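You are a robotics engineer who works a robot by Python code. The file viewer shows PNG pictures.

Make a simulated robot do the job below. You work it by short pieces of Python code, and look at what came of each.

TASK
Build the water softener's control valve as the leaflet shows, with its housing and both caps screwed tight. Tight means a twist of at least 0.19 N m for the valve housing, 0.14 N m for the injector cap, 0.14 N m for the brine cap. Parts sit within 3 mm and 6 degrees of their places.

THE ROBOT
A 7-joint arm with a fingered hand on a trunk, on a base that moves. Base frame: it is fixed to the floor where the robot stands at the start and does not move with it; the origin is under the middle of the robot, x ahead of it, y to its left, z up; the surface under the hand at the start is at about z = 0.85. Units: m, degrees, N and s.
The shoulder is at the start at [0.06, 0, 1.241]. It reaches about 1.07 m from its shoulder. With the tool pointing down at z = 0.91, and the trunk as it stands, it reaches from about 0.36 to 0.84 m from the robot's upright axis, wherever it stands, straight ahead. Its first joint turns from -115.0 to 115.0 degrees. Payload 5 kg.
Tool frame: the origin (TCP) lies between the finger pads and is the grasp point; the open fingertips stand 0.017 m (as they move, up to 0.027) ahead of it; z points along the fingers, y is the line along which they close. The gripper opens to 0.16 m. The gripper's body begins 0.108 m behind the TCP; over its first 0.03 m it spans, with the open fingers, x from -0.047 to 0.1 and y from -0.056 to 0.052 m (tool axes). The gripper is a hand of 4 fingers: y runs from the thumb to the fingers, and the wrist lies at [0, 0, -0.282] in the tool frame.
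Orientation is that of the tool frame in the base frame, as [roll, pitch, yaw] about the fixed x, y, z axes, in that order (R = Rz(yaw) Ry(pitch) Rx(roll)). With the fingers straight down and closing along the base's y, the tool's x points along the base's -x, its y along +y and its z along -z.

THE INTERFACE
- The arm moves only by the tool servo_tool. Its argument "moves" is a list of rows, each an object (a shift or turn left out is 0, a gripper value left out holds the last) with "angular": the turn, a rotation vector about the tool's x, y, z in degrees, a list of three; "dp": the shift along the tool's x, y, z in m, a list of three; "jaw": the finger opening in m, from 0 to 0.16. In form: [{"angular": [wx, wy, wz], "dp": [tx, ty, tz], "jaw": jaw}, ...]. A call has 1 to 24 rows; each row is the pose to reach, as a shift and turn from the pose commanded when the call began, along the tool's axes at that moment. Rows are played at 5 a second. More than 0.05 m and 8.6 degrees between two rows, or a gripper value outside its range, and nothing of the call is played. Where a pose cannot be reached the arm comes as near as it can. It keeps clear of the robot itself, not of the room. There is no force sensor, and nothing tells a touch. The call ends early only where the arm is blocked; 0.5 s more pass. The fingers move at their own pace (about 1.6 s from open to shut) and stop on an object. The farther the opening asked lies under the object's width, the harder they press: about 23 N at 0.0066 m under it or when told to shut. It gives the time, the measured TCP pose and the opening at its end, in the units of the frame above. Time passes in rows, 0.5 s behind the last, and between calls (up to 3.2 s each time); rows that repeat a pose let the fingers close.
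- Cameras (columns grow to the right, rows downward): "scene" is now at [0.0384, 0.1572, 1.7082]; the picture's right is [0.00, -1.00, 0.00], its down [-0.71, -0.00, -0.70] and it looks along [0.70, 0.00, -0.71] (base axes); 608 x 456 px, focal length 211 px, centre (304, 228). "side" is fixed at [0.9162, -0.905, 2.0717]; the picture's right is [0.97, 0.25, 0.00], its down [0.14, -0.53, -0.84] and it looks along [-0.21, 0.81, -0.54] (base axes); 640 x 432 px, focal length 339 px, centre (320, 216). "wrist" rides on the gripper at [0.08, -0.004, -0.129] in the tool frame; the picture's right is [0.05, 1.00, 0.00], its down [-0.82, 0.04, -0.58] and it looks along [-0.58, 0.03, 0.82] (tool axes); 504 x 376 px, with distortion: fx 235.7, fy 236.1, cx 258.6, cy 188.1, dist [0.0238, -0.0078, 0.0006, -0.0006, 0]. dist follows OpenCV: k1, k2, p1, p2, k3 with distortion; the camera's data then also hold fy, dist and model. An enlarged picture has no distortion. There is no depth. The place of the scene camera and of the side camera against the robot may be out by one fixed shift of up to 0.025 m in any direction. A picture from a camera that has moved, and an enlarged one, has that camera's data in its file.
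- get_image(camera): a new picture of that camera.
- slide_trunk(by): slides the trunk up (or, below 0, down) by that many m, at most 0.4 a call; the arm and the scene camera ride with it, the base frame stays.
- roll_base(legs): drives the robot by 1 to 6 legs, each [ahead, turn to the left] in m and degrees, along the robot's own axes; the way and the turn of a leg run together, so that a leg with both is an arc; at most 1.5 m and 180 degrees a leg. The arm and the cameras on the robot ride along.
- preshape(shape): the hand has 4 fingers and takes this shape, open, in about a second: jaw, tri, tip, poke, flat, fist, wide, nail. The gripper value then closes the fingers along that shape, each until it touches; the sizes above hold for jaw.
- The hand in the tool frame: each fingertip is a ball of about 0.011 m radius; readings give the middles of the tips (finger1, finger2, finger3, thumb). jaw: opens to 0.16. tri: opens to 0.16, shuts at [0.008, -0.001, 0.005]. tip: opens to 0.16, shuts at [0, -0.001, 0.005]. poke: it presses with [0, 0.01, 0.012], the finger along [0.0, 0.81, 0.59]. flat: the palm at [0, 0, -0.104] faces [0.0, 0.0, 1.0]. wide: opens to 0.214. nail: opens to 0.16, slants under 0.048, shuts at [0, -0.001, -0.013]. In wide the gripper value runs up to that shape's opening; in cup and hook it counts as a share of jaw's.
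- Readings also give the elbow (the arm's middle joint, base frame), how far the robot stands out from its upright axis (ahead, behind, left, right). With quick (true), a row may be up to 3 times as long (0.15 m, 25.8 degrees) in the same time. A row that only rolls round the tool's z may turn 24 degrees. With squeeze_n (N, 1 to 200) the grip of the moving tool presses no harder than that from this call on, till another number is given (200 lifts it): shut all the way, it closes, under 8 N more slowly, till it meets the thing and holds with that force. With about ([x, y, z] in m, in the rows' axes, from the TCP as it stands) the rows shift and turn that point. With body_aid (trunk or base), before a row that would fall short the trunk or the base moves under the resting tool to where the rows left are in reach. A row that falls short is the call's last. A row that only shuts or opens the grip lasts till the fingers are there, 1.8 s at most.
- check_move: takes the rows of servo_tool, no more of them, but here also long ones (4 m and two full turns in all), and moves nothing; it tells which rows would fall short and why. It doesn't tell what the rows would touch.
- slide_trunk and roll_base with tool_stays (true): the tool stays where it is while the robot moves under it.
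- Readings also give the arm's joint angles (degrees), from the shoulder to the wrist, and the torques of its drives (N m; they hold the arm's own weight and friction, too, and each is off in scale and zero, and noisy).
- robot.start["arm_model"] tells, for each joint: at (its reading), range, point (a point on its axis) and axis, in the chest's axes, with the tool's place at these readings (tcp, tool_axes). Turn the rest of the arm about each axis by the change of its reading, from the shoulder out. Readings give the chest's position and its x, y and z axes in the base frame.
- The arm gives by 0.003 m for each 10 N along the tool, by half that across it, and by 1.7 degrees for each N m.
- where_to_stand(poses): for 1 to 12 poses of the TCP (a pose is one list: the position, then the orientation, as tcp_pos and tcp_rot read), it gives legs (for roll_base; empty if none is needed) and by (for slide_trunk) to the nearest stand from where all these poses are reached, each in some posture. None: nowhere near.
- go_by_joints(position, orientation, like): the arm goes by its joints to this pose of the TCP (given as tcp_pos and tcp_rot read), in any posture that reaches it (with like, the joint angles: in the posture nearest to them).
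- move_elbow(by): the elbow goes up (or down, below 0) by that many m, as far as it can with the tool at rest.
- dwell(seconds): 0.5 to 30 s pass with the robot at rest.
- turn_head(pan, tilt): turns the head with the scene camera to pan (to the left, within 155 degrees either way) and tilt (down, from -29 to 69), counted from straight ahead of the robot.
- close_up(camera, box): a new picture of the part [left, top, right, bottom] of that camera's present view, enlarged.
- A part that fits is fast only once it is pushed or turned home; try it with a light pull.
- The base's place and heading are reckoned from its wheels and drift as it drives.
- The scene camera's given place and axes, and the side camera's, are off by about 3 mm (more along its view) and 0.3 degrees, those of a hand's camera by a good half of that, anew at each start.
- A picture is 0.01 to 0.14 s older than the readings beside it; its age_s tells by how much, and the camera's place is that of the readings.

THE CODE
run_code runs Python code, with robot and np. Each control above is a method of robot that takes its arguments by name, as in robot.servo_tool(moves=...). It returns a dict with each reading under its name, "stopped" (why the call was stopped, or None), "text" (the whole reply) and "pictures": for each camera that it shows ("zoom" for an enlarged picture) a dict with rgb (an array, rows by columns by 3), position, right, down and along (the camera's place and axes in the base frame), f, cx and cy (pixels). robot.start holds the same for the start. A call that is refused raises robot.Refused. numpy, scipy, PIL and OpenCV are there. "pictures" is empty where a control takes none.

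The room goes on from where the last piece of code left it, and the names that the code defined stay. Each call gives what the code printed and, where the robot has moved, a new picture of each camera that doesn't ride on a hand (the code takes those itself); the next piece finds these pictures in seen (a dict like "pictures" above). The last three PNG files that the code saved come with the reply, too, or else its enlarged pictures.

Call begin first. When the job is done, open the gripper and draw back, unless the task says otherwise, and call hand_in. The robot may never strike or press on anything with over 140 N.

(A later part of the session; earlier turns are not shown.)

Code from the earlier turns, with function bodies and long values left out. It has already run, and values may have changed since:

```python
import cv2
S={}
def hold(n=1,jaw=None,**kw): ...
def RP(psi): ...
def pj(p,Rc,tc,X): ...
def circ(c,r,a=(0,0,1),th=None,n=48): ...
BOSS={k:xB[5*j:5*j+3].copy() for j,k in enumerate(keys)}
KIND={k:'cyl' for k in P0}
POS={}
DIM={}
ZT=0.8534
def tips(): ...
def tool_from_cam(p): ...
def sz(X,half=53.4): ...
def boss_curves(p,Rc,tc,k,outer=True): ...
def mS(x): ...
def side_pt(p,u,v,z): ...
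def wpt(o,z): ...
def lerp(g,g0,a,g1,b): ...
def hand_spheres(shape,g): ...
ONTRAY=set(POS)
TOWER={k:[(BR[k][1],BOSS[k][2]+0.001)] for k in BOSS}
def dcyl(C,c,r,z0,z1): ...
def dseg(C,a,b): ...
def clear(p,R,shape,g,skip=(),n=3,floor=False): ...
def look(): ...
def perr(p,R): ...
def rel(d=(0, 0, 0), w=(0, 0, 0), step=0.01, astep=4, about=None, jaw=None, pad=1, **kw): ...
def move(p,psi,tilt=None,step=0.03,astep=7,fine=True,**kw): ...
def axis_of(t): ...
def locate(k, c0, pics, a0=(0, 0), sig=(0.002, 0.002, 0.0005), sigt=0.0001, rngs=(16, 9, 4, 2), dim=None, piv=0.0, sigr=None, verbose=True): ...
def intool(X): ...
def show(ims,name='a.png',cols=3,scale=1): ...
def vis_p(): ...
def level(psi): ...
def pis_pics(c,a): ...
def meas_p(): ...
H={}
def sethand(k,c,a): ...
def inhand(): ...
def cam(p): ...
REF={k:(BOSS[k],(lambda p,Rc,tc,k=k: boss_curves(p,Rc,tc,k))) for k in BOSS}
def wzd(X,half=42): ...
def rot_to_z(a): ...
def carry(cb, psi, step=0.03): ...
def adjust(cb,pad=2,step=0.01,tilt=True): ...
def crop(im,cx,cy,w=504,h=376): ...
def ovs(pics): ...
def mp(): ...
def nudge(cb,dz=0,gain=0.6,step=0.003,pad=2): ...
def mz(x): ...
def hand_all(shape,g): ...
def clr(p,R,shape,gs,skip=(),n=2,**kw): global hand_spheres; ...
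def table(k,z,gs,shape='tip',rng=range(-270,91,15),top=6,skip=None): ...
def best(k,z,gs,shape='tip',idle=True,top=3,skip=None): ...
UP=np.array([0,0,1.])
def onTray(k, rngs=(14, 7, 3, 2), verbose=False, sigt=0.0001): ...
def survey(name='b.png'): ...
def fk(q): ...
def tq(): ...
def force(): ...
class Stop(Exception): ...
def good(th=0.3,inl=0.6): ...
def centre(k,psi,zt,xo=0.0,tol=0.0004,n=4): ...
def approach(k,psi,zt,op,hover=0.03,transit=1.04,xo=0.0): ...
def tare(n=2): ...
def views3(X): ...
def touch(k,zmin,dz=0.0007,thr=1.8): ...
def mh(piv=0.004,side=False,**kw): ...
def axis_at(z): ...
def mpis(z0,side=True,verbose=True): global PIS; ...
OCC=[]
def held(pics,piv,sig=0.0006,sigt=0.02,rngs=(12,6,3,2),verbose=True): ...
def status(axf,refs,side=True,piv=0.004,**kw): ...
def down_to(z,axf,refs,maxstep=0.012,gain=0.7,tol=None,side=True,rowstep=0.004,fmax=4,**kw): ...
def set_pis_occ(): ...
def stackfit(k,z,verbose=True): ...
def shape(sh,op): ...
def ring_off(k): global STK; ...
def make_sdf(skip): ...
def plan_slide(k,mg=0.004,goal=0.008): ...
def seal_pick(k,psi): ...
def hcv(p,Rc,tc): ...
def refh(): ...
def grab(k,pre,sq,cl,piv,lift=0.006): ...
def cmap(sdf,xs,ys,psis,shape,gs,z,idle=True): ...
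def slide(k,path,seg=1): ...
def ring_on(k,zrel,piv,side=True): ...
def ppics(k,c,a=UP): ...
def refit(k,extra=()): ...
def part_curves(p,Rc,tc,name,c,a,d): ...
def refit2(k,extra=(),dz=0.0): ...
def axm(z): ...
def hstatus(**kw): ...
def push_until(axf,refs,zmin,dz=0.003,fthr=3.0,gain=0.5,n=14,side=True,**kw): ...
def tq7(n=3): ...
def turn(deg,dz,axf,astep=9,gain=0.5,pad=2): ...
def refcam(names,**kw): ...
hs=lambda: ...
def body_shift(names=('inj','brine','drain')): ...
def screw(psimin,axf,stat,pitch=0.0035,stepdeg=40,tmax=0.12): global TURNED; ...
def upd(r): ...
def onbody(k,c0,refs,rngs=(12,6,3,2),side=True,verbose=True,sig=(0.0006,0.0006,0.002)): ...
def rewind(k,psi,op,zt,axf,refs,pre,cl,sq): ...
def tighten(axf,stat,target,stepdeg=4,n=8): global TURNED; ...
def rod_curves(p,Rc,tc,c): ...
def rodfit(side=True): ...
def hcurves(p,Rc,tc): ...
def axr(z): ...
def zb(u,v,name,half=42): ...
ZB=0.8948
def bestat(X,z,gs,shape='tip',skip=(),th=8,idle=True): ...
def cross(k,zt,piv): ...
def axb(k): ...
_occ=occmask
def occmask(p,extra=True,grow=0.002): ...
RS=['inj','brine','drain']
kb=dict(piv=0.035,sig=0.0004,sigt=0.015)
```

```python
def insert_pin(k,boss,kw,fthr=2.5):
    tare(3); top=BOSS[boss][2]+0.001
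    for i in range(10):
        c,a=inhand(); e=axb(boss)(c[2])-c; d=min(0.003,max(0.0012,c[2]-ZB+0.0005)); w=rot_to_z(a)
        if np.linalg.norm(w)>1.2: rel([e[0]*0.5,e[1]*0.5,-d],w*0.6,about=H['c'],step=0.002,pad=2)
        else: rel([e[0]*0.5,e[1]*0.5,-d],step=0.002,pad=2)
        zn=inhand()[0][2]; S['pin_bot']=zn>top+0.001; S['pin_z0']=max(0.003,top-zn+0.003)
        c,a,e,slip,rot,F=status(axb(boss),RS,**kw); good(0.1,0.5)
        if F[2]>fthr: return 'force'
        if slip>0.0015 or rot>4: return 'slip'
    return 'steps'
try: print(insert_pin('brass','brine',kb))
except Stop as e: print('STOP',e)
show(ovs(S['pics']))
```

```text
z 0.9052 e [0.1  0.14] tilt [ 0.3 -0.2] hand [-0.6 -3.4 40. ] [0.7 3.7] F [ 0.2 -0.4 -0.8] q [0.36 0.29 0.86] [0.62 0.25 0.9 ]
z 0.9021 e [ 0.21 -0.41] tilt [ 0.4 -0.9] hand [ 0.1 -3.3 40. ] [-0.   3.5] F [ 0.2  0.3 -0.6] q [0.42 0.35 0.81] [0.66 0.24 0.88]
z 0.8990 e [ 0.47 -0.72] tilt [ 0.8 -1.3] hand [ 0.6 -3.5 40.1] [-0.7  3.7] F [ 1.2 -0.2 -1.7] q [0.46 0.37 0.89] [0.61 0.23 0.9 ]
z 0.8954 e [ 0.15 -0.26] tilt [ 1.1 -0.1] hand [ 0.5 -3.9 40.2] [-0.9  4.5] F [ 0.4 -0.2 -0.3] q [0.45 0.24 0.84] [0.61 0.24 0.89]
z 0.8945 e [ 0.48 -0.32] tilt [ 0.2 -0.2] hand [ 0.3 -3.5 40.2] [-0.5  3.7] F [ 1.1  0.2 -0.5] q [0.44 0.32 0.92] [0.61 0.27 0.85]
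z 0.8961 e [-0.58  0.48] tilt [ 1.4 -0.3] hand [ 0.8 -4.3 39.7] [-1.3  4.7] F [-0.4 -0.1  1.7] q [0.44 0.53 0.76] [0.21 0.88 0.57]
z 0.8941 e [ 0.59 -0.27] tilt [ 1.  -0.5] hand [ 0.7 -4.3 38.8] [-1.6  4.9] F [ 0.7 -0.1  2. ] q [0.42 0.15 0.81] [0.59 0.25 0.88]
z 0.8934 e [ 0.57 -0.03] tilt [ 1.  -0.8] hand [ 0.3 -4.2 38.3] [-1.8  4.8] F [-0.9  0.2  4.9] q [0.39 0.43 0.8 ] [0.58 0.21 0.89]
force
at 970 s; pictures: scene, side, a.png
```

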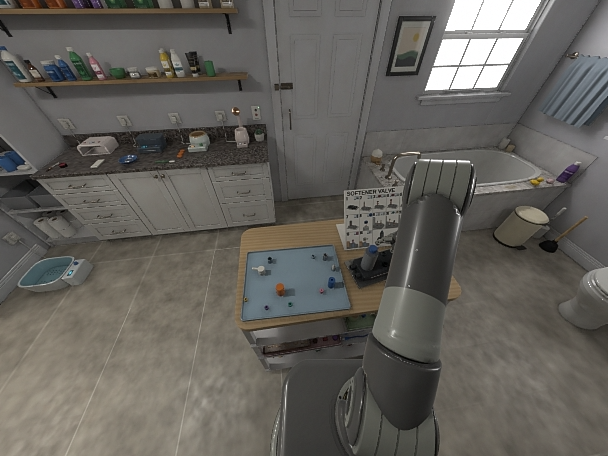

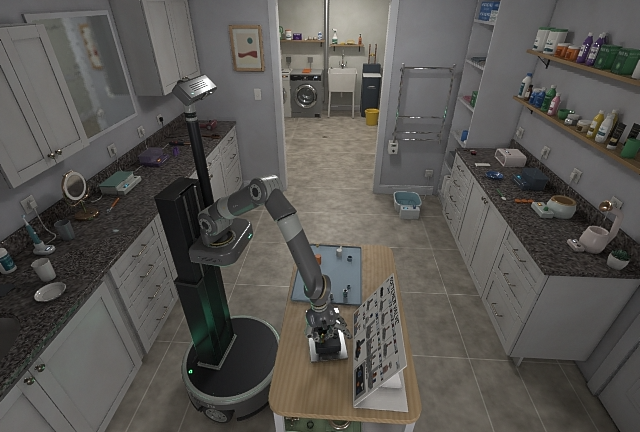

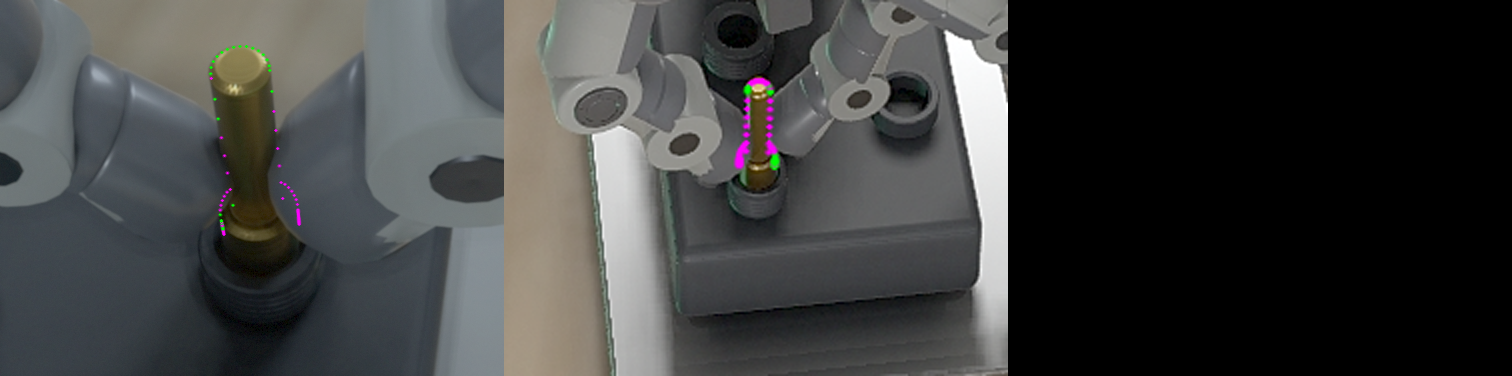

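```python
look(); print(S['p'],np.round(force(),1),tips())
rel([0,0,0.0012],pad=2); print(np.round(force(),1))
hold(3,jaw=0.024,squeeze_n=200); H.clear(); look(); print(S['p'],np.round(force(),1),tips())
S['pin_bot']=False; S['pin_z0']=0.0145
c0=np.r_[BOSS['brine'][:2],ZB]
refcam(RS,verbose=False)
pics=ppics('brass',c0)+[sz(c0+[0,0,0.03])]
for p in pics: p['occ']=occmask(p,False,0.001)
c,a=locate('brass',c0,pics,sig=(0.0006,0.0006,0.002),sigt=0.03,rngs=(12,6,3,2))
show(ovs(pics)+[S['w']['rgb']],2)
```

```text
[ 0.7073 -0.0813  0.9326] [-0.9  0.2  4.9] gap 0.0092 f2 [0.0001 0.0109 0.0051] th [ 0.0005 -0.0164  0.0027] idle [0.0996 0.0997]
[-0.5  0.   1.7]
[ 0.7074 -0.0813  0.9327] [ 0.4 -0.1  0.4] gap 0.0238 f2 [0.0003 0.0218 0.0062] th [-0.0003 -0.0241  0.0044] idle [0.1244 0.1245]
brass c [ 0.7077 -0.0822  0.8947] tilt [-0.28  0.47] dr -0.00 q [0.71 0.38 0.87] sd [0.14 0.17 0.19] [0.18 0.2 ]
Traceback (most recent call last):
  File "code109", line 10, in <module>
    show(ovs(pics)+[S['w']['rgb']],2)
    ~~~~^^^^^^^^^^^^^^^^^^^^^^^^^^^^^
  File "code30", line 39, in show
    def show(ims,name='a.png',cols=3,scale=1): mosaic(ims,name,cols,scale)
                                               ~~~~~~^^^^^^^^^^^^^^^^^^^^^
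  File "code9", line 13, in mosaic
    Image.fromarray(M).save(name)
    ~~~~~~~~~~~~~~~~~~~~~~~^^^^^^
ValueError: unknown file extension:
at 973 s; pictures: scene, side, 3265_zoom.png, 3266_zoom.png, 3267_zoom.png
```

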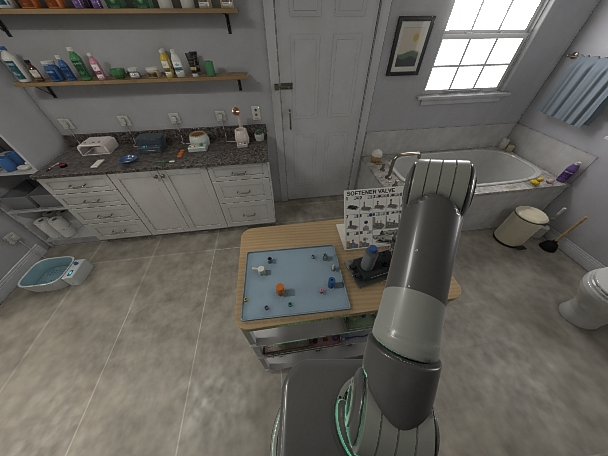

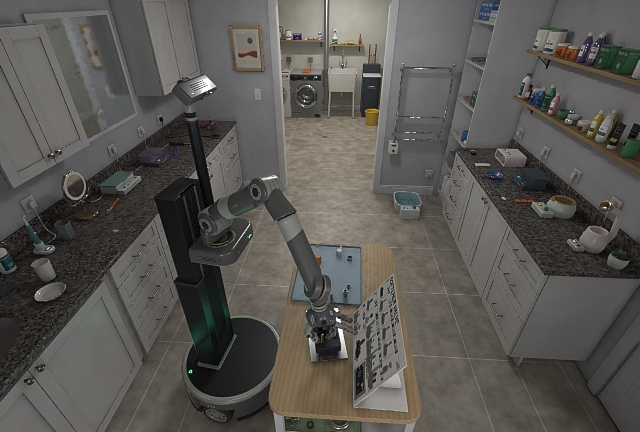

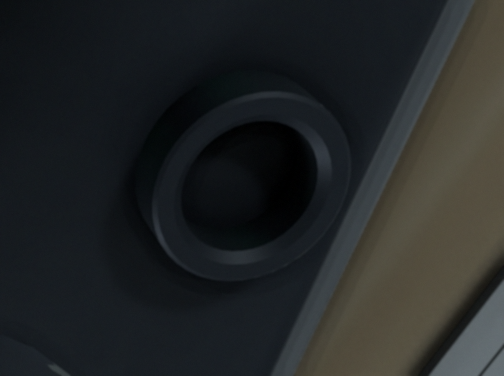

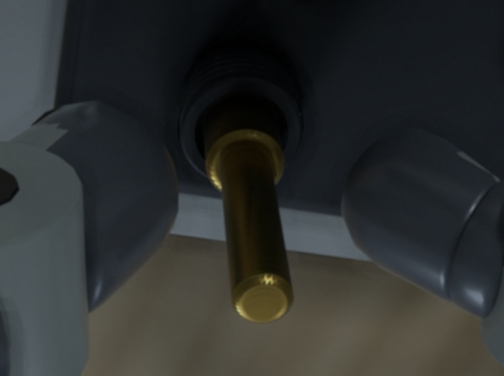

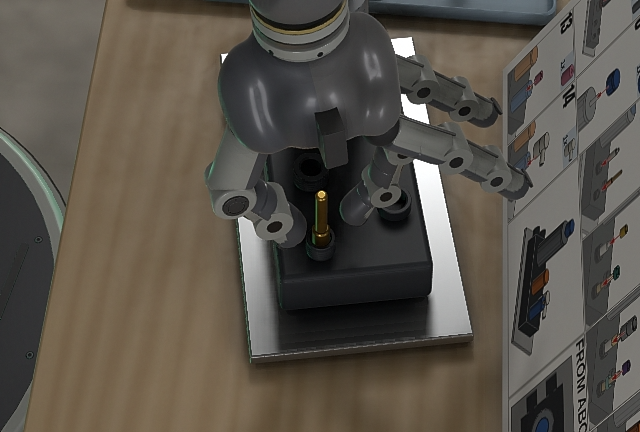

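```python
rel([0,0,0.04],step=0.006,pad=1); print(S['p'],np.round(force(),1))
rel([0,0,0.10],step=0.015,pad=1); print(S['p'])
ONTRAY.discard('brass'); TOWER['brine']=[(0.010,0.9065),(0.006,0.917),(0.004,0.951)]
best('throat',ZT+0.030,(0.026,0.012),'tip',idle=True)
best('throat',ZT+0.030,(0.026,0.012),'tip',idle=False)
bestat(BOSS['inj'],ZB+0.030,(0.026,0.012),'tip',skip=('inj',),th=5)
```

```text
[ 0.7084 -0.0812  0.9727] [ 0.4  0.4 -1.5]
[ 0.7088 -0.0819  1.0732]
throat tip idle-in -235: 8 screen/th1 | -110: 9 bluecap/th1 | -80: 5 screen/f1in | -70: 4 screen/f21 | -25: 7 rim/th0 | -10: 6 rim/th0 | 40: 7 rim/th0 | 80: 4 bluecap/f3in
throat tip idle-out -255: 12 screen/th1 | -230: 9 screen/th1 | -135: 8 leaf/f10 | -110: 9 bluecap/th1 | -80: 10 screen/f21 | -35: 8 rim/th0 | -25: 7 rim/th0 | -10: 6 rim/th0 | 65: 9 bluecap/f11
('inj',) tip z 0.925 -295..-215 (best -290: 13 Tmain/f32) | -135..-55 (best -125: 13 body/f20)
at 976 s; pictures: scene, side
```

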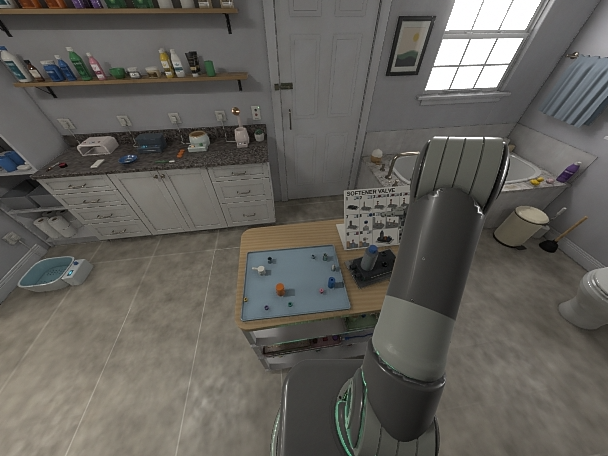

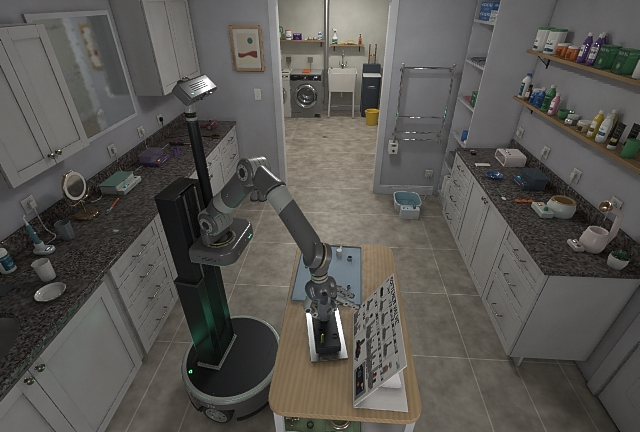

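```python
for z in (0.029,0.030,0.031,0.032):
    print(z,clr(np.r_[BOSS['inj'][:2],ZB+z],RP(-62),'tip',(0.010,0.014,0.026),n=4))
S['pin_bot']=False; S['pin_z0']=0.012; OCC.clear()
try:
    c,a,pics=approach('throat',-110,0.0305,0.026,hover=0.03,transit=1.07)
except Stop as e: print('STOP',e)
show(ovs(S['pics'])+[S['w']['rgb']],cols=2)
```

```text
0.029 [(1, 'Tinj', 'f20'), (12, 'body', 'f20'), (15, 'Tmain', 'f12'), (22, 'leaf', 'f30')]
0.03 [(2, 'Tinj', 'f20'), (13, 'body', 'f20'), (15, 'Tmain', 'f12'), (22, 'leaf', 'f30')]
0.031 [(3, 'Tinj', 'f20'), (14, 'body', 'f20'), (15, 'Tmain', 'f12'), (23, 'leaf', 'f30')]
0.032 [(4, 'Tinj', 'f20'), (15, 'Tmain', 'f12'), (15, 'body', 'f20'), (23, 'leaf', 'f30')]
at [0.6794 0.201  1.0695] err [ 1.1 -0.6  0.5] [-0.05 -0.03 -0.01] q [-26.4, 29.2, -32.8, 104.1, 3.0, 61.2, -9.5]
high [-0.1 -0.5  0.1] [0.77 0.22 0.91]
at [0.6806 0.1996 0.9134] err [-0.1  0.8  0.5] [-0.01 -0.05 -0.04] q [-19.3, 44.2, -23.8, 105.9, 17.7, 41.9, -10.9]
hover [ 0.4 -0.  -1. ] [0.87 0.32 0.95]
 e [-2.1  -0.68 -3.71] lev [ 0.05 -0.09 -0.09] q [0.83 0.27 0.98] F [-0.2 -0.3  1. ]
 e [ 0.07 -1.2  -0.95] lev [-0.   -0.18  0.01] q [0.8  0.12 0.98] F [-0.3  0.2  0.6]
 e [-0.04 -0.02  0.54] lev [-0.04 -0.06  0.01] q [0.8  0.27 0.98] F [0.3 0.3 0.9]
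 e [-0.2  -0.27 -0.68] lev [-0.03 -0.03  0.11] q [0.84 0.23 1.  ] F [ 0.6  0.8 -0.5]
at 987 s; pictures: scene, side, a.png
```

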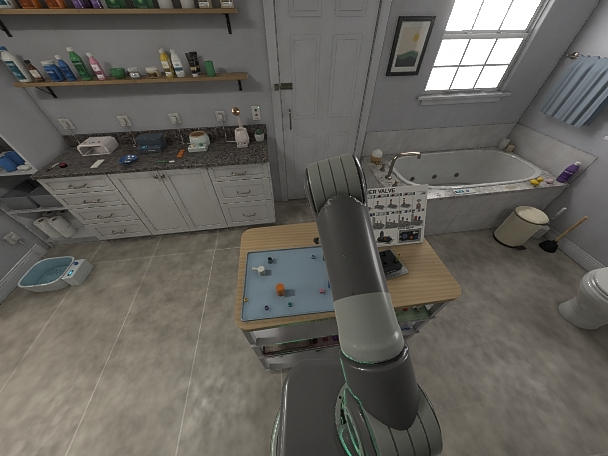

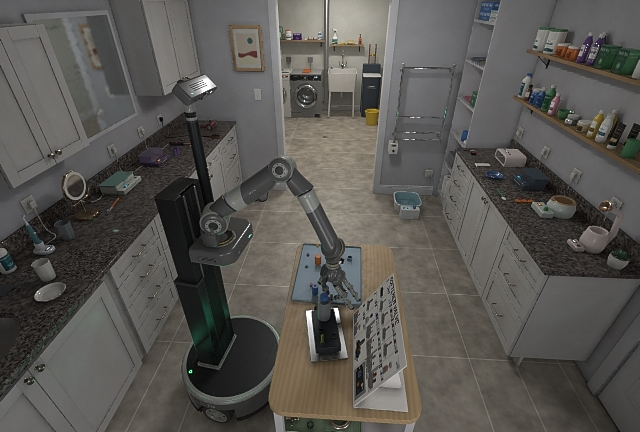

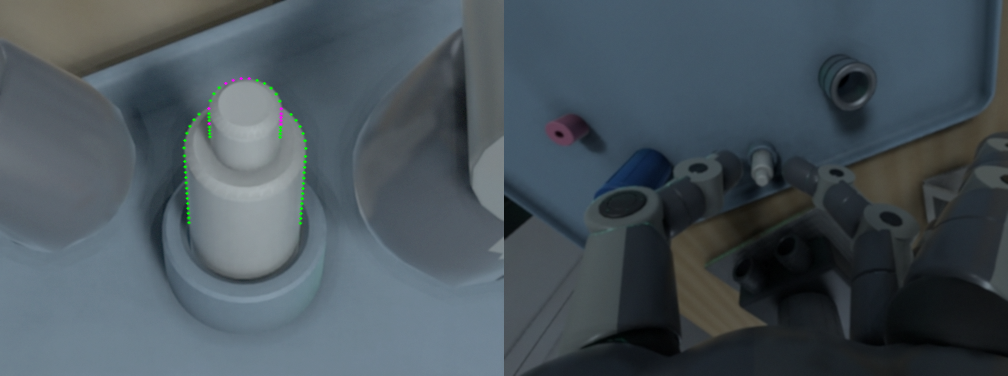

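```python
try:
    grab('throat',0.019,5,0.0,0.025,lift=0.006)
    print(np.round(force(),1))
    S['pin_z0']=0.007
    rel([0,0,0.010],step=0.003,pad=2); S['pin_bot']=True; S['pin_z0']=0.003
    c,a=mh(0.025,sig=0.0006,sigt=0.03); print(c,np.degrees(a[:2]))
except Stop as e: print('STOP',e)
show(S['g_ims']+ovs(S['pics'])+[S['w']['rgb']],cols=2)
```

```text
closed gap 0.0154 f2 [-0.0008  0.0152  0.0044] th [ 0.0004 -0.0172  0.0029] idle [0.1    0.1015] [0.3 0.3 0.5]
  on tray: hand [ 0.1 -0.1 30.5] [-0.1 -0.2] [0.4  0.29 0.96]
throat c [0.68   0.2004 0.86  ] tilt [-0.19  0.  ] dr -0.00 q [0.33 0.17 0.91] sd [0.12 0.42 0.59] [0.37 0.93]
   hand c [-0.03 -0.06 30.74] a [-0.14 -0.29] gap 0.0154 f2 [-0.0008  0.0152  0.0044] th [ 0.0004 -0.0172  0.0029] idle [0.1    0.1015]
[ 0.2  1.  -1.1]
throat c [0.6822 0.199  0.8691] tilt [-0.13  0.27] dr -0.01 q [0.59 0.18 1.  ] sd [0.09 0.27 0.44] [0.11 0.23]
   hand c [-0.32 -0.08 30.84] a [ 0.23 -0.23] gap 0.0154 f2 [-0.0008  0.0152  0.0044] th [ 0.0004 -0.0172  0.0029] idle [0.1    0.1015]
[0.6822 0.199  0.8691] [-0.1316  0.2695]
at 992 s; pictures: scene, side, a.png
```

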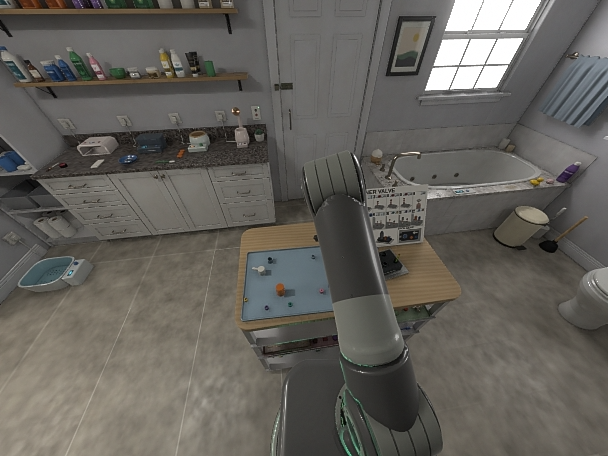

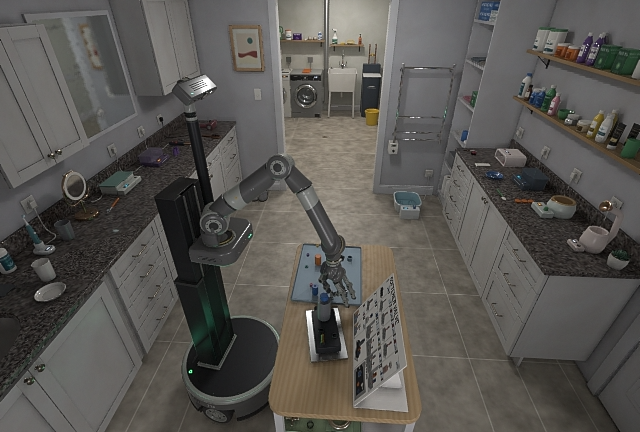

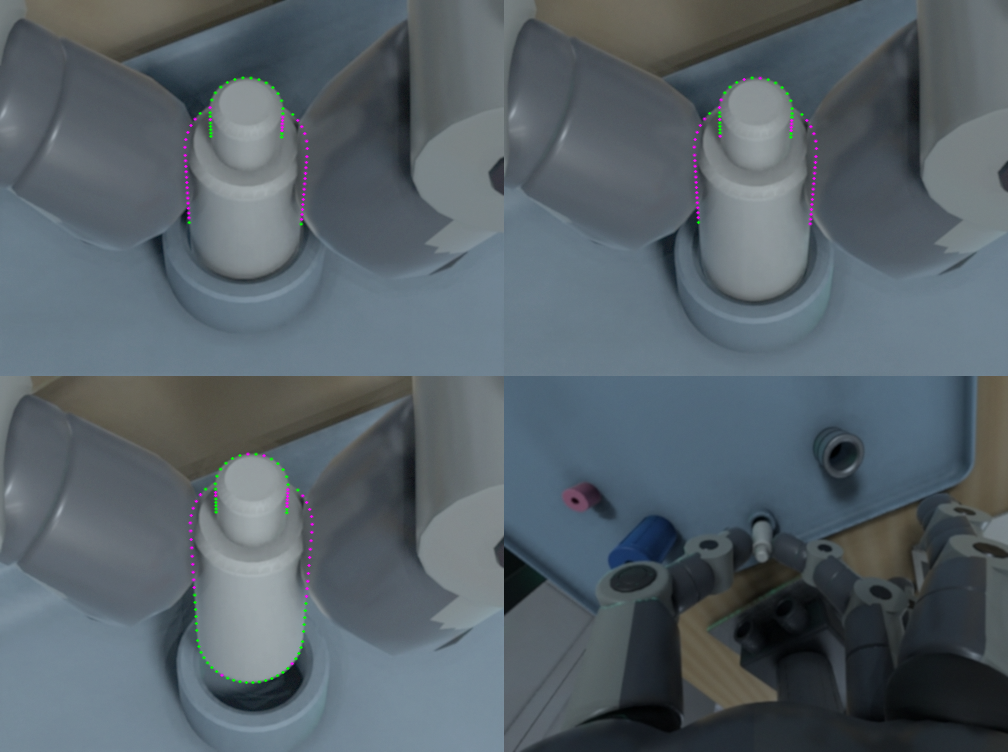

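```python
ONTRAY.discard('throat')
kt=dict(piv=0.025,sig=0.0004,sigt=0.015)
try:
    rel([0,0,0.04],step=0.008,pad=0)
    move(np.r_[S['p'][:2],1.085],-110,fine=False)
    carry(np.r_[BOSS['inj'][:2]+[0.004,-0.010],1.05],-62)
    c,a=mh(0.025,sig=0.0006,sigt=0.04); good(0.15,0.55)
    carry(np.r_[BOSS['inj'][:2],0.935],-62,step=0.015)
    tare(2)
    c,a,e,slip,rot,F=status(axb('inj'),RS,**kt)
except Stop as e: print('STOP',e)
show(ovs(S['pics'])+[S['w']['rgb']],cols=2)
```

```text
at [0.6796 0.2003 1.0855] err [ 1.2 -0.5 -0.5] [-0.02 -0.02  0.13] q [-26.2, 27.8, -32.6, 103.4, 0.9, 63.3, -9.2]
at [ 0.6906 -0.0382  1.0815] err [ 0.5  0.8 -0.7] [0.35 0.16 0.12] q [7.0, 32.9, -22.5, 92.9, -4.3, 66.9, -78.0]
throat c [ 0.6893 -0.0391  1.0506] tilt [3.27 2.61] dr -0.01 q [0.44 0.36 0.85] sd [0.15 0.25 0.46] [0.21 0.24]
   hand c [-0.12 -1.38 30.92] a [0.63 3.85] gap 0.0132 f2 [0.0006 0.016  0.006 ] th [ 0.0004 -0.0172  0.0031] idle [0.1    0.1015]
at [ 0.6871 -0.0281  0.967 ] err [-0.6 -0.1 -1. ] [ 0.25 -0.13  0.24] q [10.8, 40.5, -17.9, 99.4, 9.7, 48.5, -79.7]
z 0.9351 e [-1.46 -1.48] tilt [-0.3 -0.8] hand [-0.2 -0.9 31.3] [-0.1  3. ] F [ 0.1 -0.   0.6] q [0.56 0.24 0.92] [0.28 0.26 0.88]
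at 1000 s; pictures: scene, side, a.png
```

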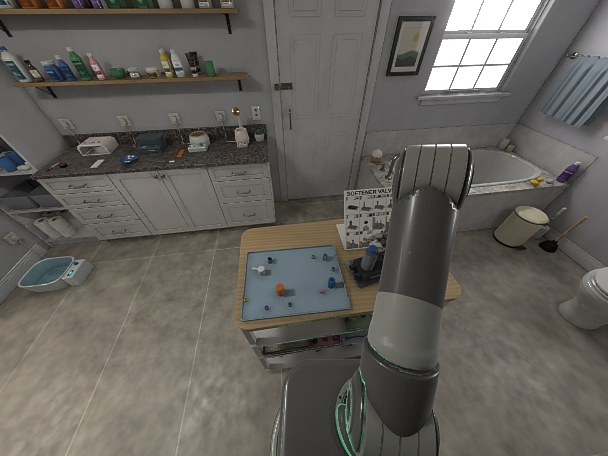

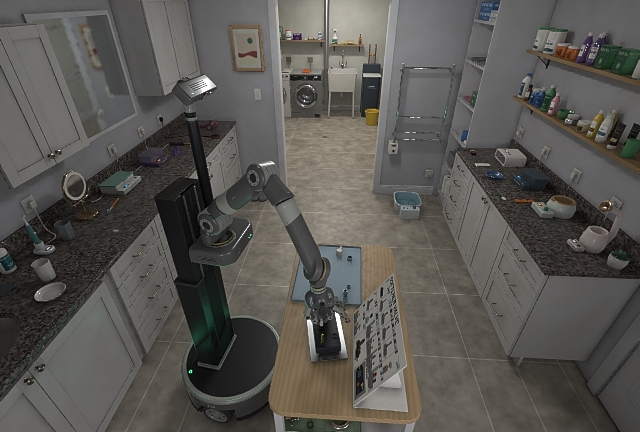

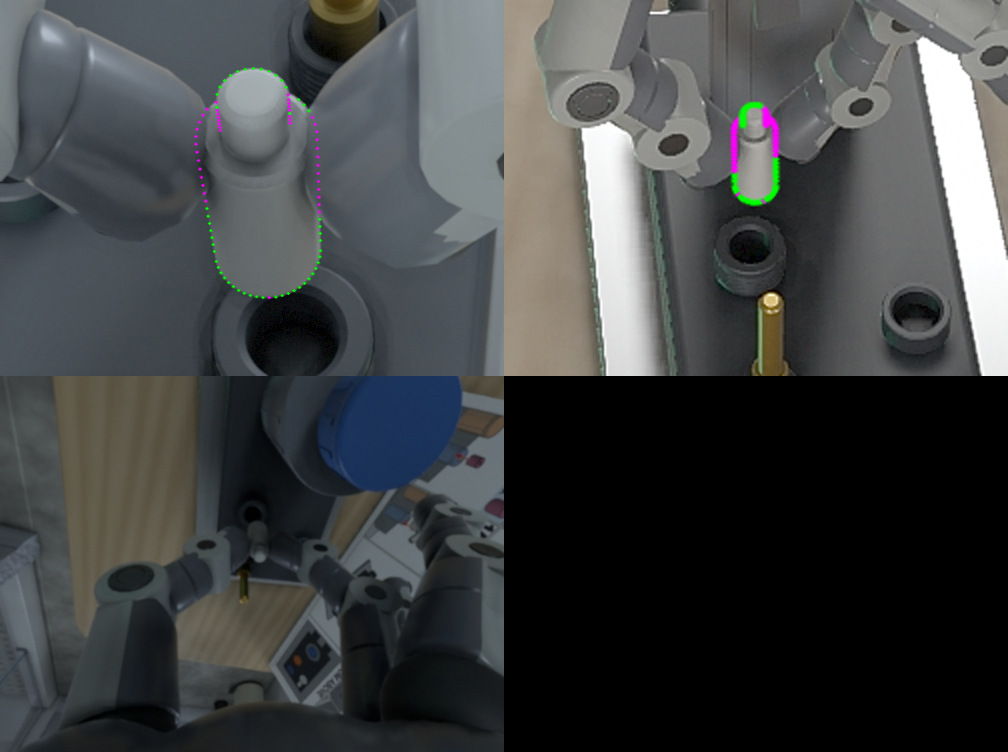

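```python
try:
    down_to(0.909,axb('inj'),RS,maxstep=0.012,tol=0.0005,**kt)
    ims=ovs(S['pics'])
    print(insert_pin('throat','inj',kt))
except Stop as e: print('STOP',e)
show(ims+ovs(S['pics']),cols=2)
```

```text
z 0.9238 e [-0.85  0.21] tilt [-0.3 -1. ] hand [-0.4 -0.9 31.8] [-0.3  2.9] F [ 0.   0.4 -0.1] q [0.54 0.12 0.92] [0.3  0.32 0.78]
z 0.9101 e [ 0.13 -0.49] tilt [-0.3 -0.5] hand [-0.2 -1.  31.4] [-0.2  2.9] F [0.2 0.3 0.4] q [0.57 0.1  0.97] [0.27 0.42 0.75]
z 0.9100 e [-0.03 -0.57] tilt [-0.4 -0.4] hand [-0.2 -1.  31.3] [-0.1  2.9] F [ 0.8 -0.  -0.7] q [0.54 0.11 0.98] [0.28 0.53 0.74]
z 0.9093 e [-0.26 -0.36] tilt [-0.5 -0.5] hand [-0.3 -1.  31.5] [-0.2  2.9] F [ 0.4  0.4 -1. ] q [0.54 0.14 0.99] [0.25 0.67 0.7 ]
z 0.9069 e [0.82 0.19] tilt [-0.4 -0.6] hand [-0.6 -0.9 32. ] [-0.3  2.9] F [-0.2 -0.2  0.3] q [0.41 0.32 1.  ] [0.19 0.69 0.71]
z 0.9028 e [-0.73  0.93] tilt [-0.6 -1.2] hand [-0.1 -0.8 31.6] [-0.7  2.5] F [-0.2  0.3  1.3] q [0.34 0.47 0.81] [0.21 0.61 0.64]
z 0.9006 e [0.19 0.06] tilt [ 0.1 -0.3] hand [-0.4 -0.9 31.9] [-0.4  2.7] F [ 0.  -0.5  0.3] q [0.36 0.29 0.94] [0.2  0.58 0.72]
z 0.8974 e [-0.32  0.89] tilt [0.  0.1] hand [-0.3 -1.  31.5] [-0.1  2.8] F [ 0.1 -0.2 -0.9] q [0.32 0.33 0.84] [0.19 0.68 0.7 ]
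z 0.8952 e [ 1.24 -0.15] tilt [-0.3  0.1] hand [-0.3 -1.  31.5] [0.1 2.7] F [ 1.  -0.8 -0.5] q [0.26 0.4  0.81] [0.16 0.54 0.74]
z 0.8947 e [-0.03 -0.18] tilt [-0.2  0.3] hand [-0.4 -1.2 31. ] [0.1 2.7] F [-0.  -1.6  2.2] q [0.29 0.23 0.93] [0.18 0.67 0.71]
z 0.8948 e [-0.27 -0.55] tilt [0.2 0.2] hand [-0.8 -1.4 31. ] [-0.2  3. ] F [ 0.1 -1.   5.2] q [0.27 0.33 0.95] [0.22 0.56 0.73]
force
at 1011 s; pictures: scene, side, a.png
```

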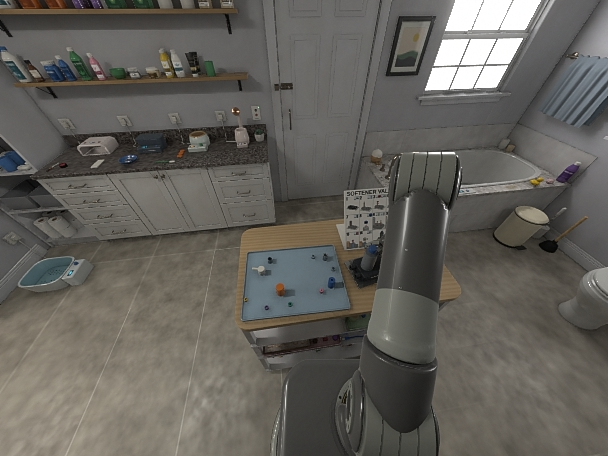

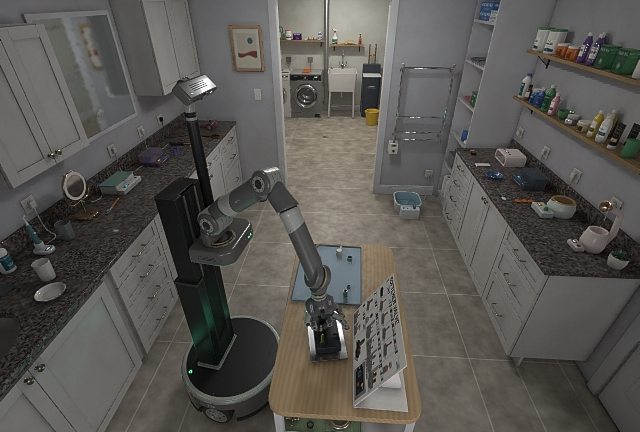

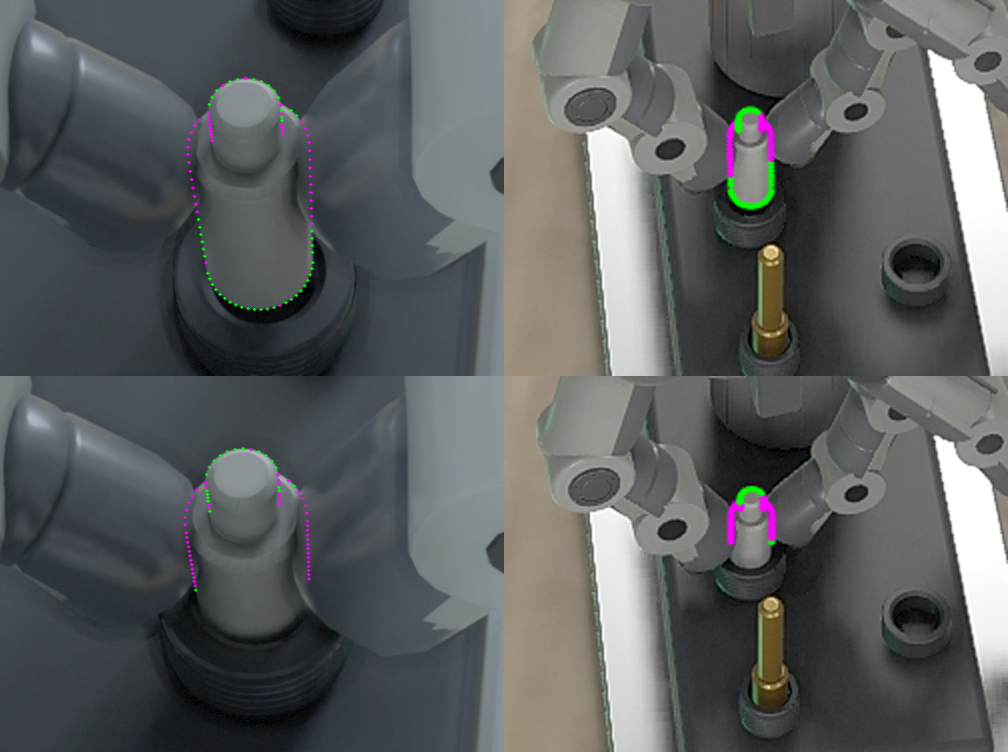

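```python
rel([0,0,0.0012],pad=2); print(np.round(force(),1))
hold(3,jaw=0.026,squeeze_n=200); H.clear(); look()
rel([0,0,0.035],step=0.006,pad=2); print(S['p'],np.round(force(),1))
S['pin_bot']=False; S['pin_z0']=0.0145
ims=[]
refcam(RS,verbose=False)
PIN={}
for k,b in (('throat','inj'),('brass','brine')):
    c0=np.r_[BOSS[b][:2],ZB]
    pics=ppics(k,c0)+[sz(c0+[0,0,0.02])]
    for p in pics: p['occ']=occmask(p,False,0.001)
    c,a=locate(k,c0,pics,sig=(0.0004,0.0004,0.001),sigt=0.03,rngs=(12,6,3,2)); PIN[k]=(c,a); ims+=ovs(pics)
show(ims,cols=2)
TOWER['inj']=[(0.0123,0.9065),(0.0071,0.925),(0.004,0.933)]
best('teal',ZT+0.001,(0.032,0.016),'nail',idle=True)
bestat(BOSS['brine'],0.917+0.001,(0.032,0.016),'nail',skip=('brine',),th=5)
```

```text
[-0.6 -0.5  1.8]
[ 0.686  -0.0274  0.9591] [-0.1  0.2 -0.3]
throat c [ 0.6867 -0.0278  0.8938] tilt [-0.23 -0.01] dr -0.01 q [0.86 0.38 0.93] sd [0.18 0.24 0.26] [0.34 0.43]
brass c [ 0.7071 -0.0819  0.8939] tilt [-0.33  0.25] dr -0.02 q [0.64 0.39 0.84] sd [0.13 0.2  0.2 ] [0.17 0.26]
teal nail idle-in -195: 4 orange/th1 | -155: 14 pink/f10
('brine',) nail z 0.918 -300..-185 (best -285: 23 body/f3in) | -130..-25 (best -115: 18 leaf/f10) | 50..55 (best 50: 7 body/f3in)
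at 1015 s; pictures: scene, side, a.png
```

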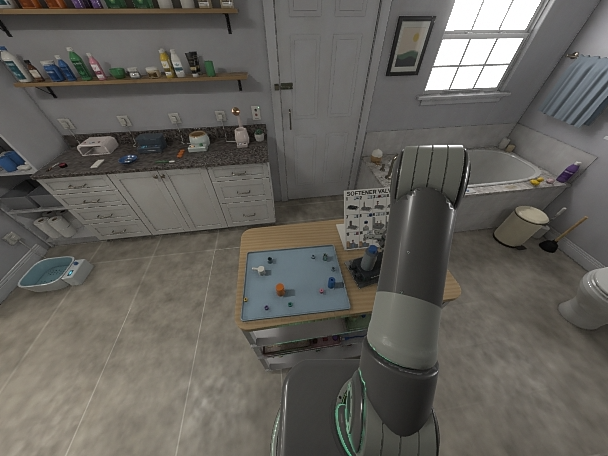

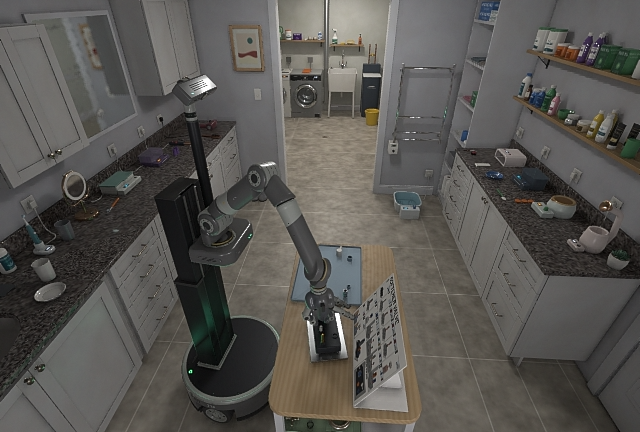

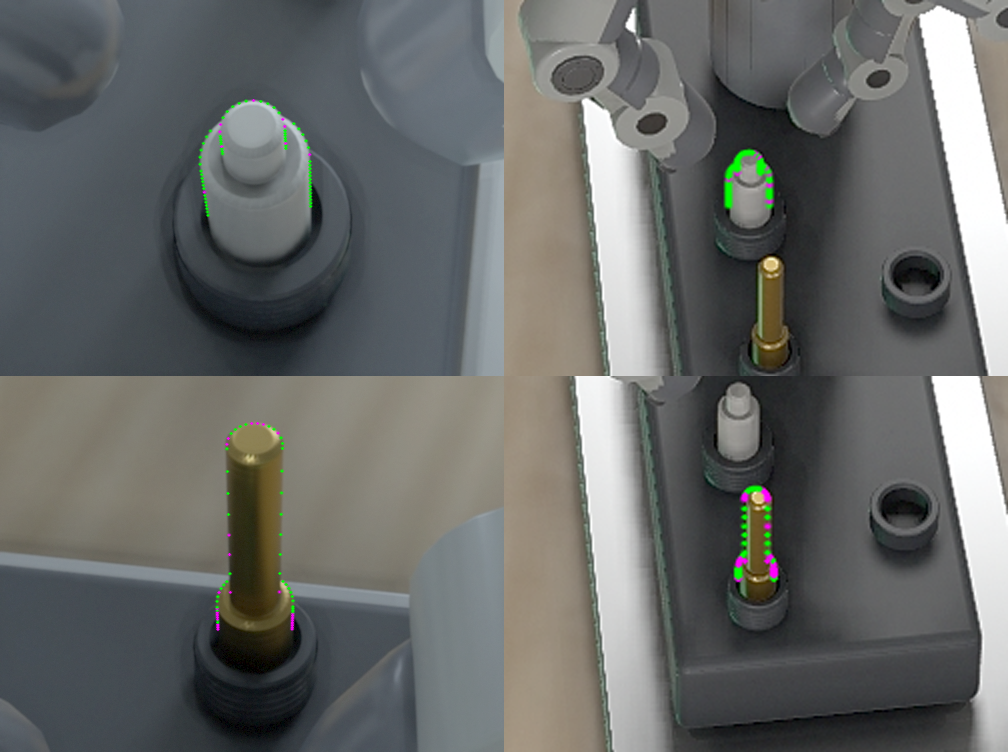

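```python
rel([0,0,0.115],step=0.015,pad=1); print(S['p'])
try:
    move(np.r_[POS['teal'][:2],1.07],-155,fine=False)
    shape('nail',0.032); hold(2)
    c,a,pics=approach('teal',-155,0.0009,0.032,hover=0.035)
except Stop as e: print('STOP',e)
show(ovs(S['pics'])+[S['w']['rgb']],cols=2)
```

```text
[ 0.6874 -0.0258  1.0753]
at [0.501  0.386  1.0678] err [1.3 1.3 2.2] [ 0.15  0.01 -0.06] q [-60.5, 13.2, -34.5, 126.6, -2.6, 50.1, 72.6]
at [0.5011 0.3875 1.0389] err [ 1.3 -0.2  1.1] [ 0.2   0.16 -0.1 ] q [-58.7, 16.9, -32.8, 127.3, 2.1, 45.7, 71.0]
high [-0.1  0.6 -0.1] [0.92 0.13 1.  ]
at [0.5025 0.3868 0.8906] err [-0.2  0.5 -1.3] [-0.12 -0.14  0.23] q [-45.3, 36.4, -18.4, 127.6, 27.0, 23.7, 60.2]
hover [ 0.1 -0.3  0.4] [0.84 0.21 0.94]
 e [ 0.61 -0.91 -5.97] lev [-0.   -0.24 -0.22] q [0.76 0.31 0.94] F [-0.1  0.  -0.3]
 e [ 0.48 -0.23  0.35] lev [-0.02 -0.17 -0.16] q [0.79 0.27 0.97] F [-0.6 -1.5  2.2]
 e [-0.32 -0.26  0.8 ] lev [-0.13 -0.12 -0.14] q [0.9  0.34 0.92] F [-0.4 -0.9  1.9]
 e [-0.39  0.66 -0.  ] lev [-0.11 -0.14 -0.17] q [0.84 0.32 0.93] F [-0.2 -0.5 -0.6]
at 1034 s; pictures: scene, side, a.png
```

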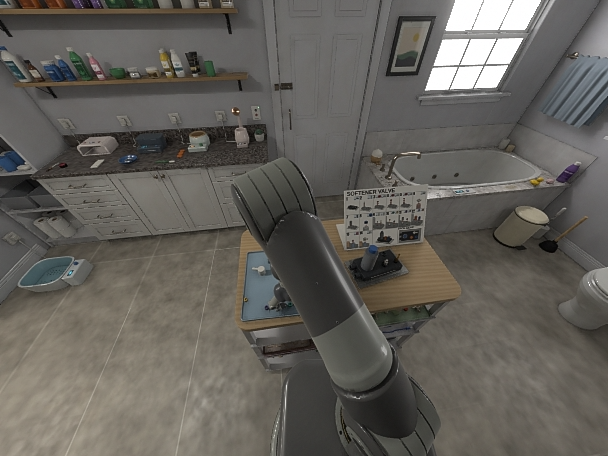

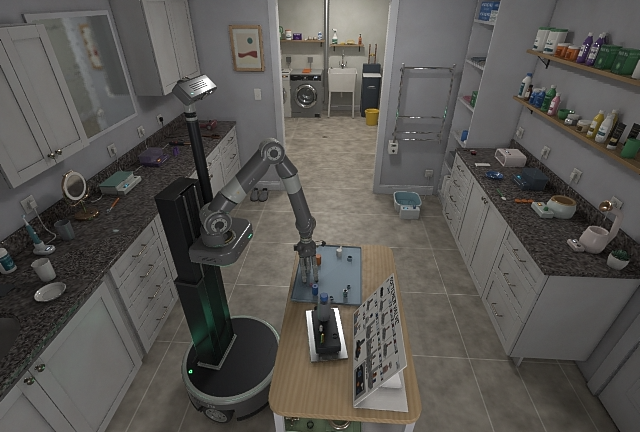

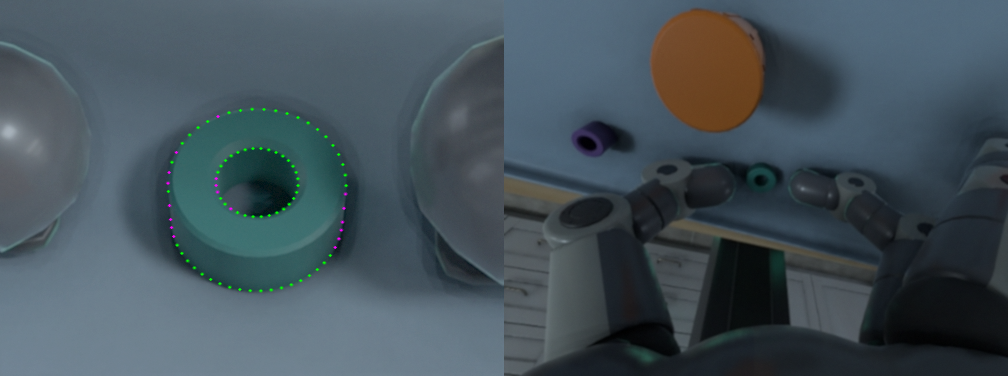

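```python
try:
    grab('teal',0.026,5,0.004,0.004,lift=0.008); ims=S['g_ims']
    rel([0,0,0.01],step=0.005,pad=8); c,a=mh(0.004,sig=0.001,sigt=0.05)
except Stop as e: print('STOP',e)
show(ims+ovs(S['pics'])+[S['w']['rgb']],cols=2)
```

```text
closed gap 0.0104 f2 [ 0.0001  0.0145 -0.0126] th [ 0.0002 -0.019  -0.0141] idle [0.1097 0.1101] [ 2.1 -3.2  6.4]
  on tray: hand [-1.  -0.9  3. ] [-0.5 -0.7] [0.56 0.51 0.79]
teal c [0.5025 0.388  0.8613] tilt [-0.38 -0.12] dr 0.01 q [0.41 0.22 0.8 ] sd [0.28 0.15 0.48] [0.78 1.  ]
   hand c [-0.66 -0.88  2.72] a [-0.53  0.17] gap 0.0103 f2 [ 0.0001  0.0145 -0.0126] th [ 0.0002 -0.019  -0.0141] idle [0.1024 0.1012]
teal c [0.5023 0.3886 0.8712] tilt [ 3.04 -1.61] dr -0.02 q [0.38 0.5  0.88] sd [0.31 0.17 0.55] [0.72 1.36]
   hand c [-1.02 -0.97  3.11] a [1.95 2.65] gap 0.0103 f2 [ 0.0001  0.0145 -0.0126] th [ 0.0002 -0.019  -0.0141] idle [0.1004 0.1007]
at 1042 s; pictures: scene, side, a.png
```

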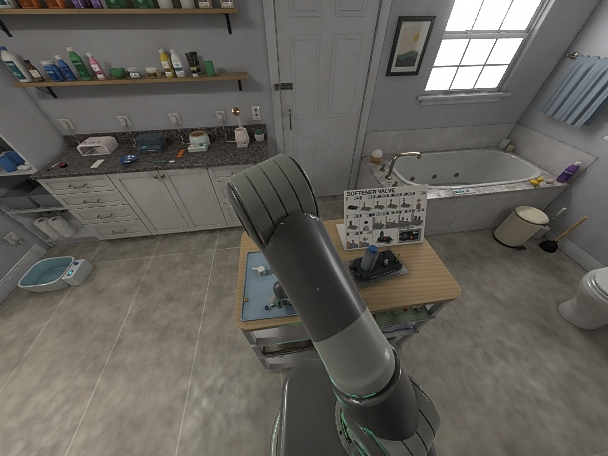

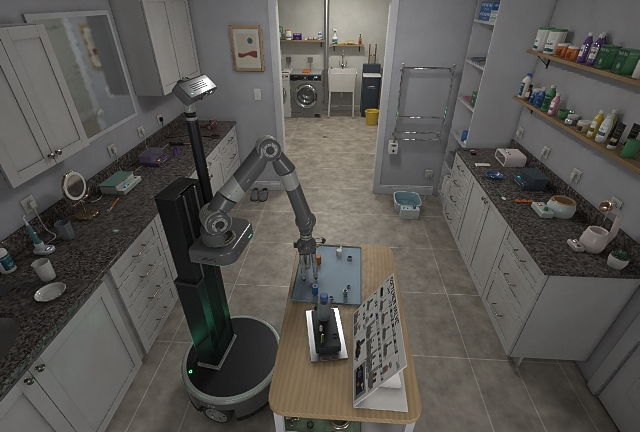

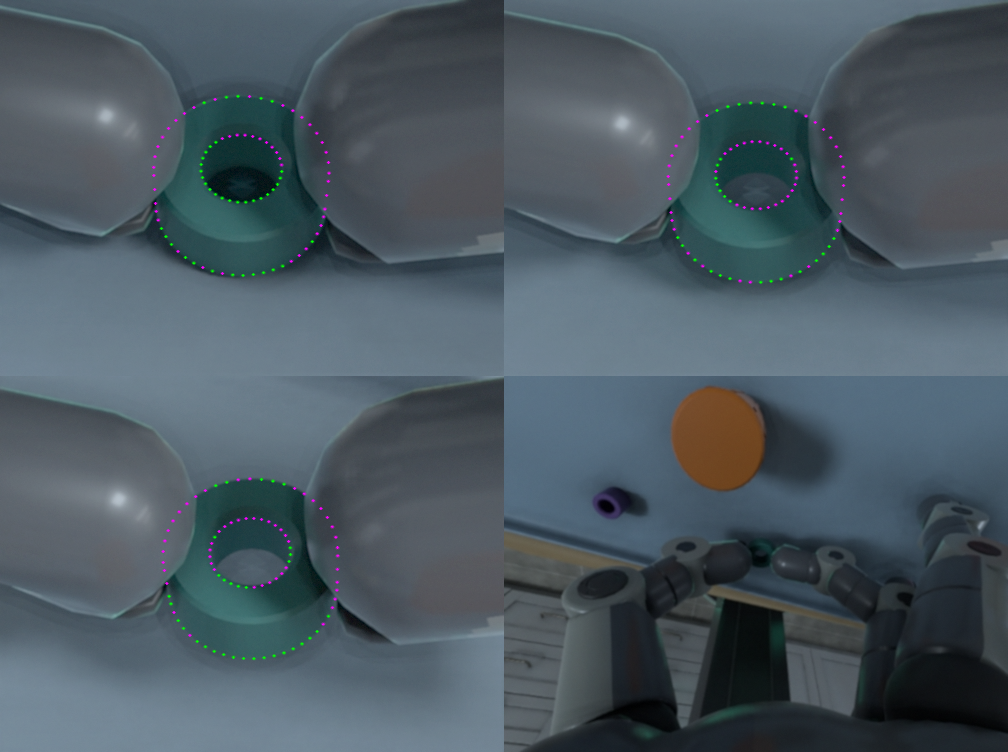

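```python
ONTRAY.discard('teal')
PIN['brass']=(np.array([0.7074,-0.0820,0.8943]),axis_of(np.radians([-0.3,0.35])))
PIN['throat']=(np.array([0.6868,-0.0278,0.8943]),axis_of(np.radians([-0.1,0.0])))
def pinref(k):
    def f(p,Rc,tc):
        o=(S.get('pin_bot'),S.get('pin_z0')); S['pin_bot']=False; S['pin_z0']=0.0145
        try: return part_curves(p,Rc,tc,k,PIN[k][0],PIN[k][1],np.array(DIM[k]))
        finally: S['pin_bot'],S['pin_z0']=o
    return f
REF['brass']=(PIN['brass'][0]+[0,0,0.036],pinref('brass'),0.016)
REF['throat']=(PIN['throat'][0]+[0,0,0.026],pinref('throat'),0.012)
def axp(k): return lambda z: PIN[k][0]+PIN[k][1]*(z-PIN[k][0][2])/PIN[k][1][2]
print(clr(np.r_[BOSS['brine'][:2],0.9195],RP(-62),'nail',(0.010,0.032),skip=('brine',),n=4))
kr=dict(piv=0.004,sig=0.0004,sigt=0.02)
try:
    rel([0,0,0.05],step=0.01,pad=0)
    move(np.r_[S['p'][:2],1.075],-155,fine=False)
    carry(np.r_[BOSS['brine'][:2],1.07],-62)
    c,a=mh(0.004,sig=0.0006,sigt=0.04); good(0.15,0.55)
    carry(np.r_[BOSS['brine'][:2],0.975],-62,step=0.015)
    tare(2)
    c,a,e,slip,rot,F=status(axp('brass'),['brass','throat','drain'],**kr)
except Stop as e: print('STOP',e)
show(ovs(S['pics'])+S['ovr']+[S['w']['rgb']],cols=3)
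```

```text
[(10, 'leaf', 'f30'), (15, 'body', 'f1in'), (17, 'Tdrain', 'f1in'), (34, 'Tmain', 'cam')]
at [0.5029 0.3866 1.0747] err [-1.2 -0.1  0.3] [ 0.31  0.   -0.13] q [-61.8, 12.7, -35.9, 125.9, -3.3, 51.6, 72.4]
at [ 0.7067 -0.084   1.0715] err [1.2 3.3 1.7] [-0.33  0.23  0.28] q [14.2, 38.1, -21.3, 85.9, 0.1, 70.0, -86.6]
teal c [ 0.7063 -0.0848  1.0685] tilt [-0.43 -3.33] dr -0.02 q [0.52 0.25 0.96] sd [0.14 0.19 0.39] [1.01 0.94]
   hand c [-0.67 -0.86  2.92] a [-0.61  1.08] gap 0.0106 f2 [ 0.0001  0.0145 -0.0126] th [ 0.0002 -0.019  -0.0141] idle [0.0997 0.1007]
at [ 0.7085 -0.0786  0.978 ] err [-0.5 -2.4 -0.1] [ 0.09 -0.23 -0.06] q [11.9, 45.2, -21.3, 89.3, 5.5, 56.5, -82.2]
z 0.9744 e [-1.87 -2.4 ] tilt [1.6 0.4] hand [-0.8 -0.4  3.6] [-1.   2.5] F [-0.2  0.1  0. ] q [0.42 0.49 0.79] [0.69 0.53 0.77]
at 1052 s; pictures: scene, side, a.png
```

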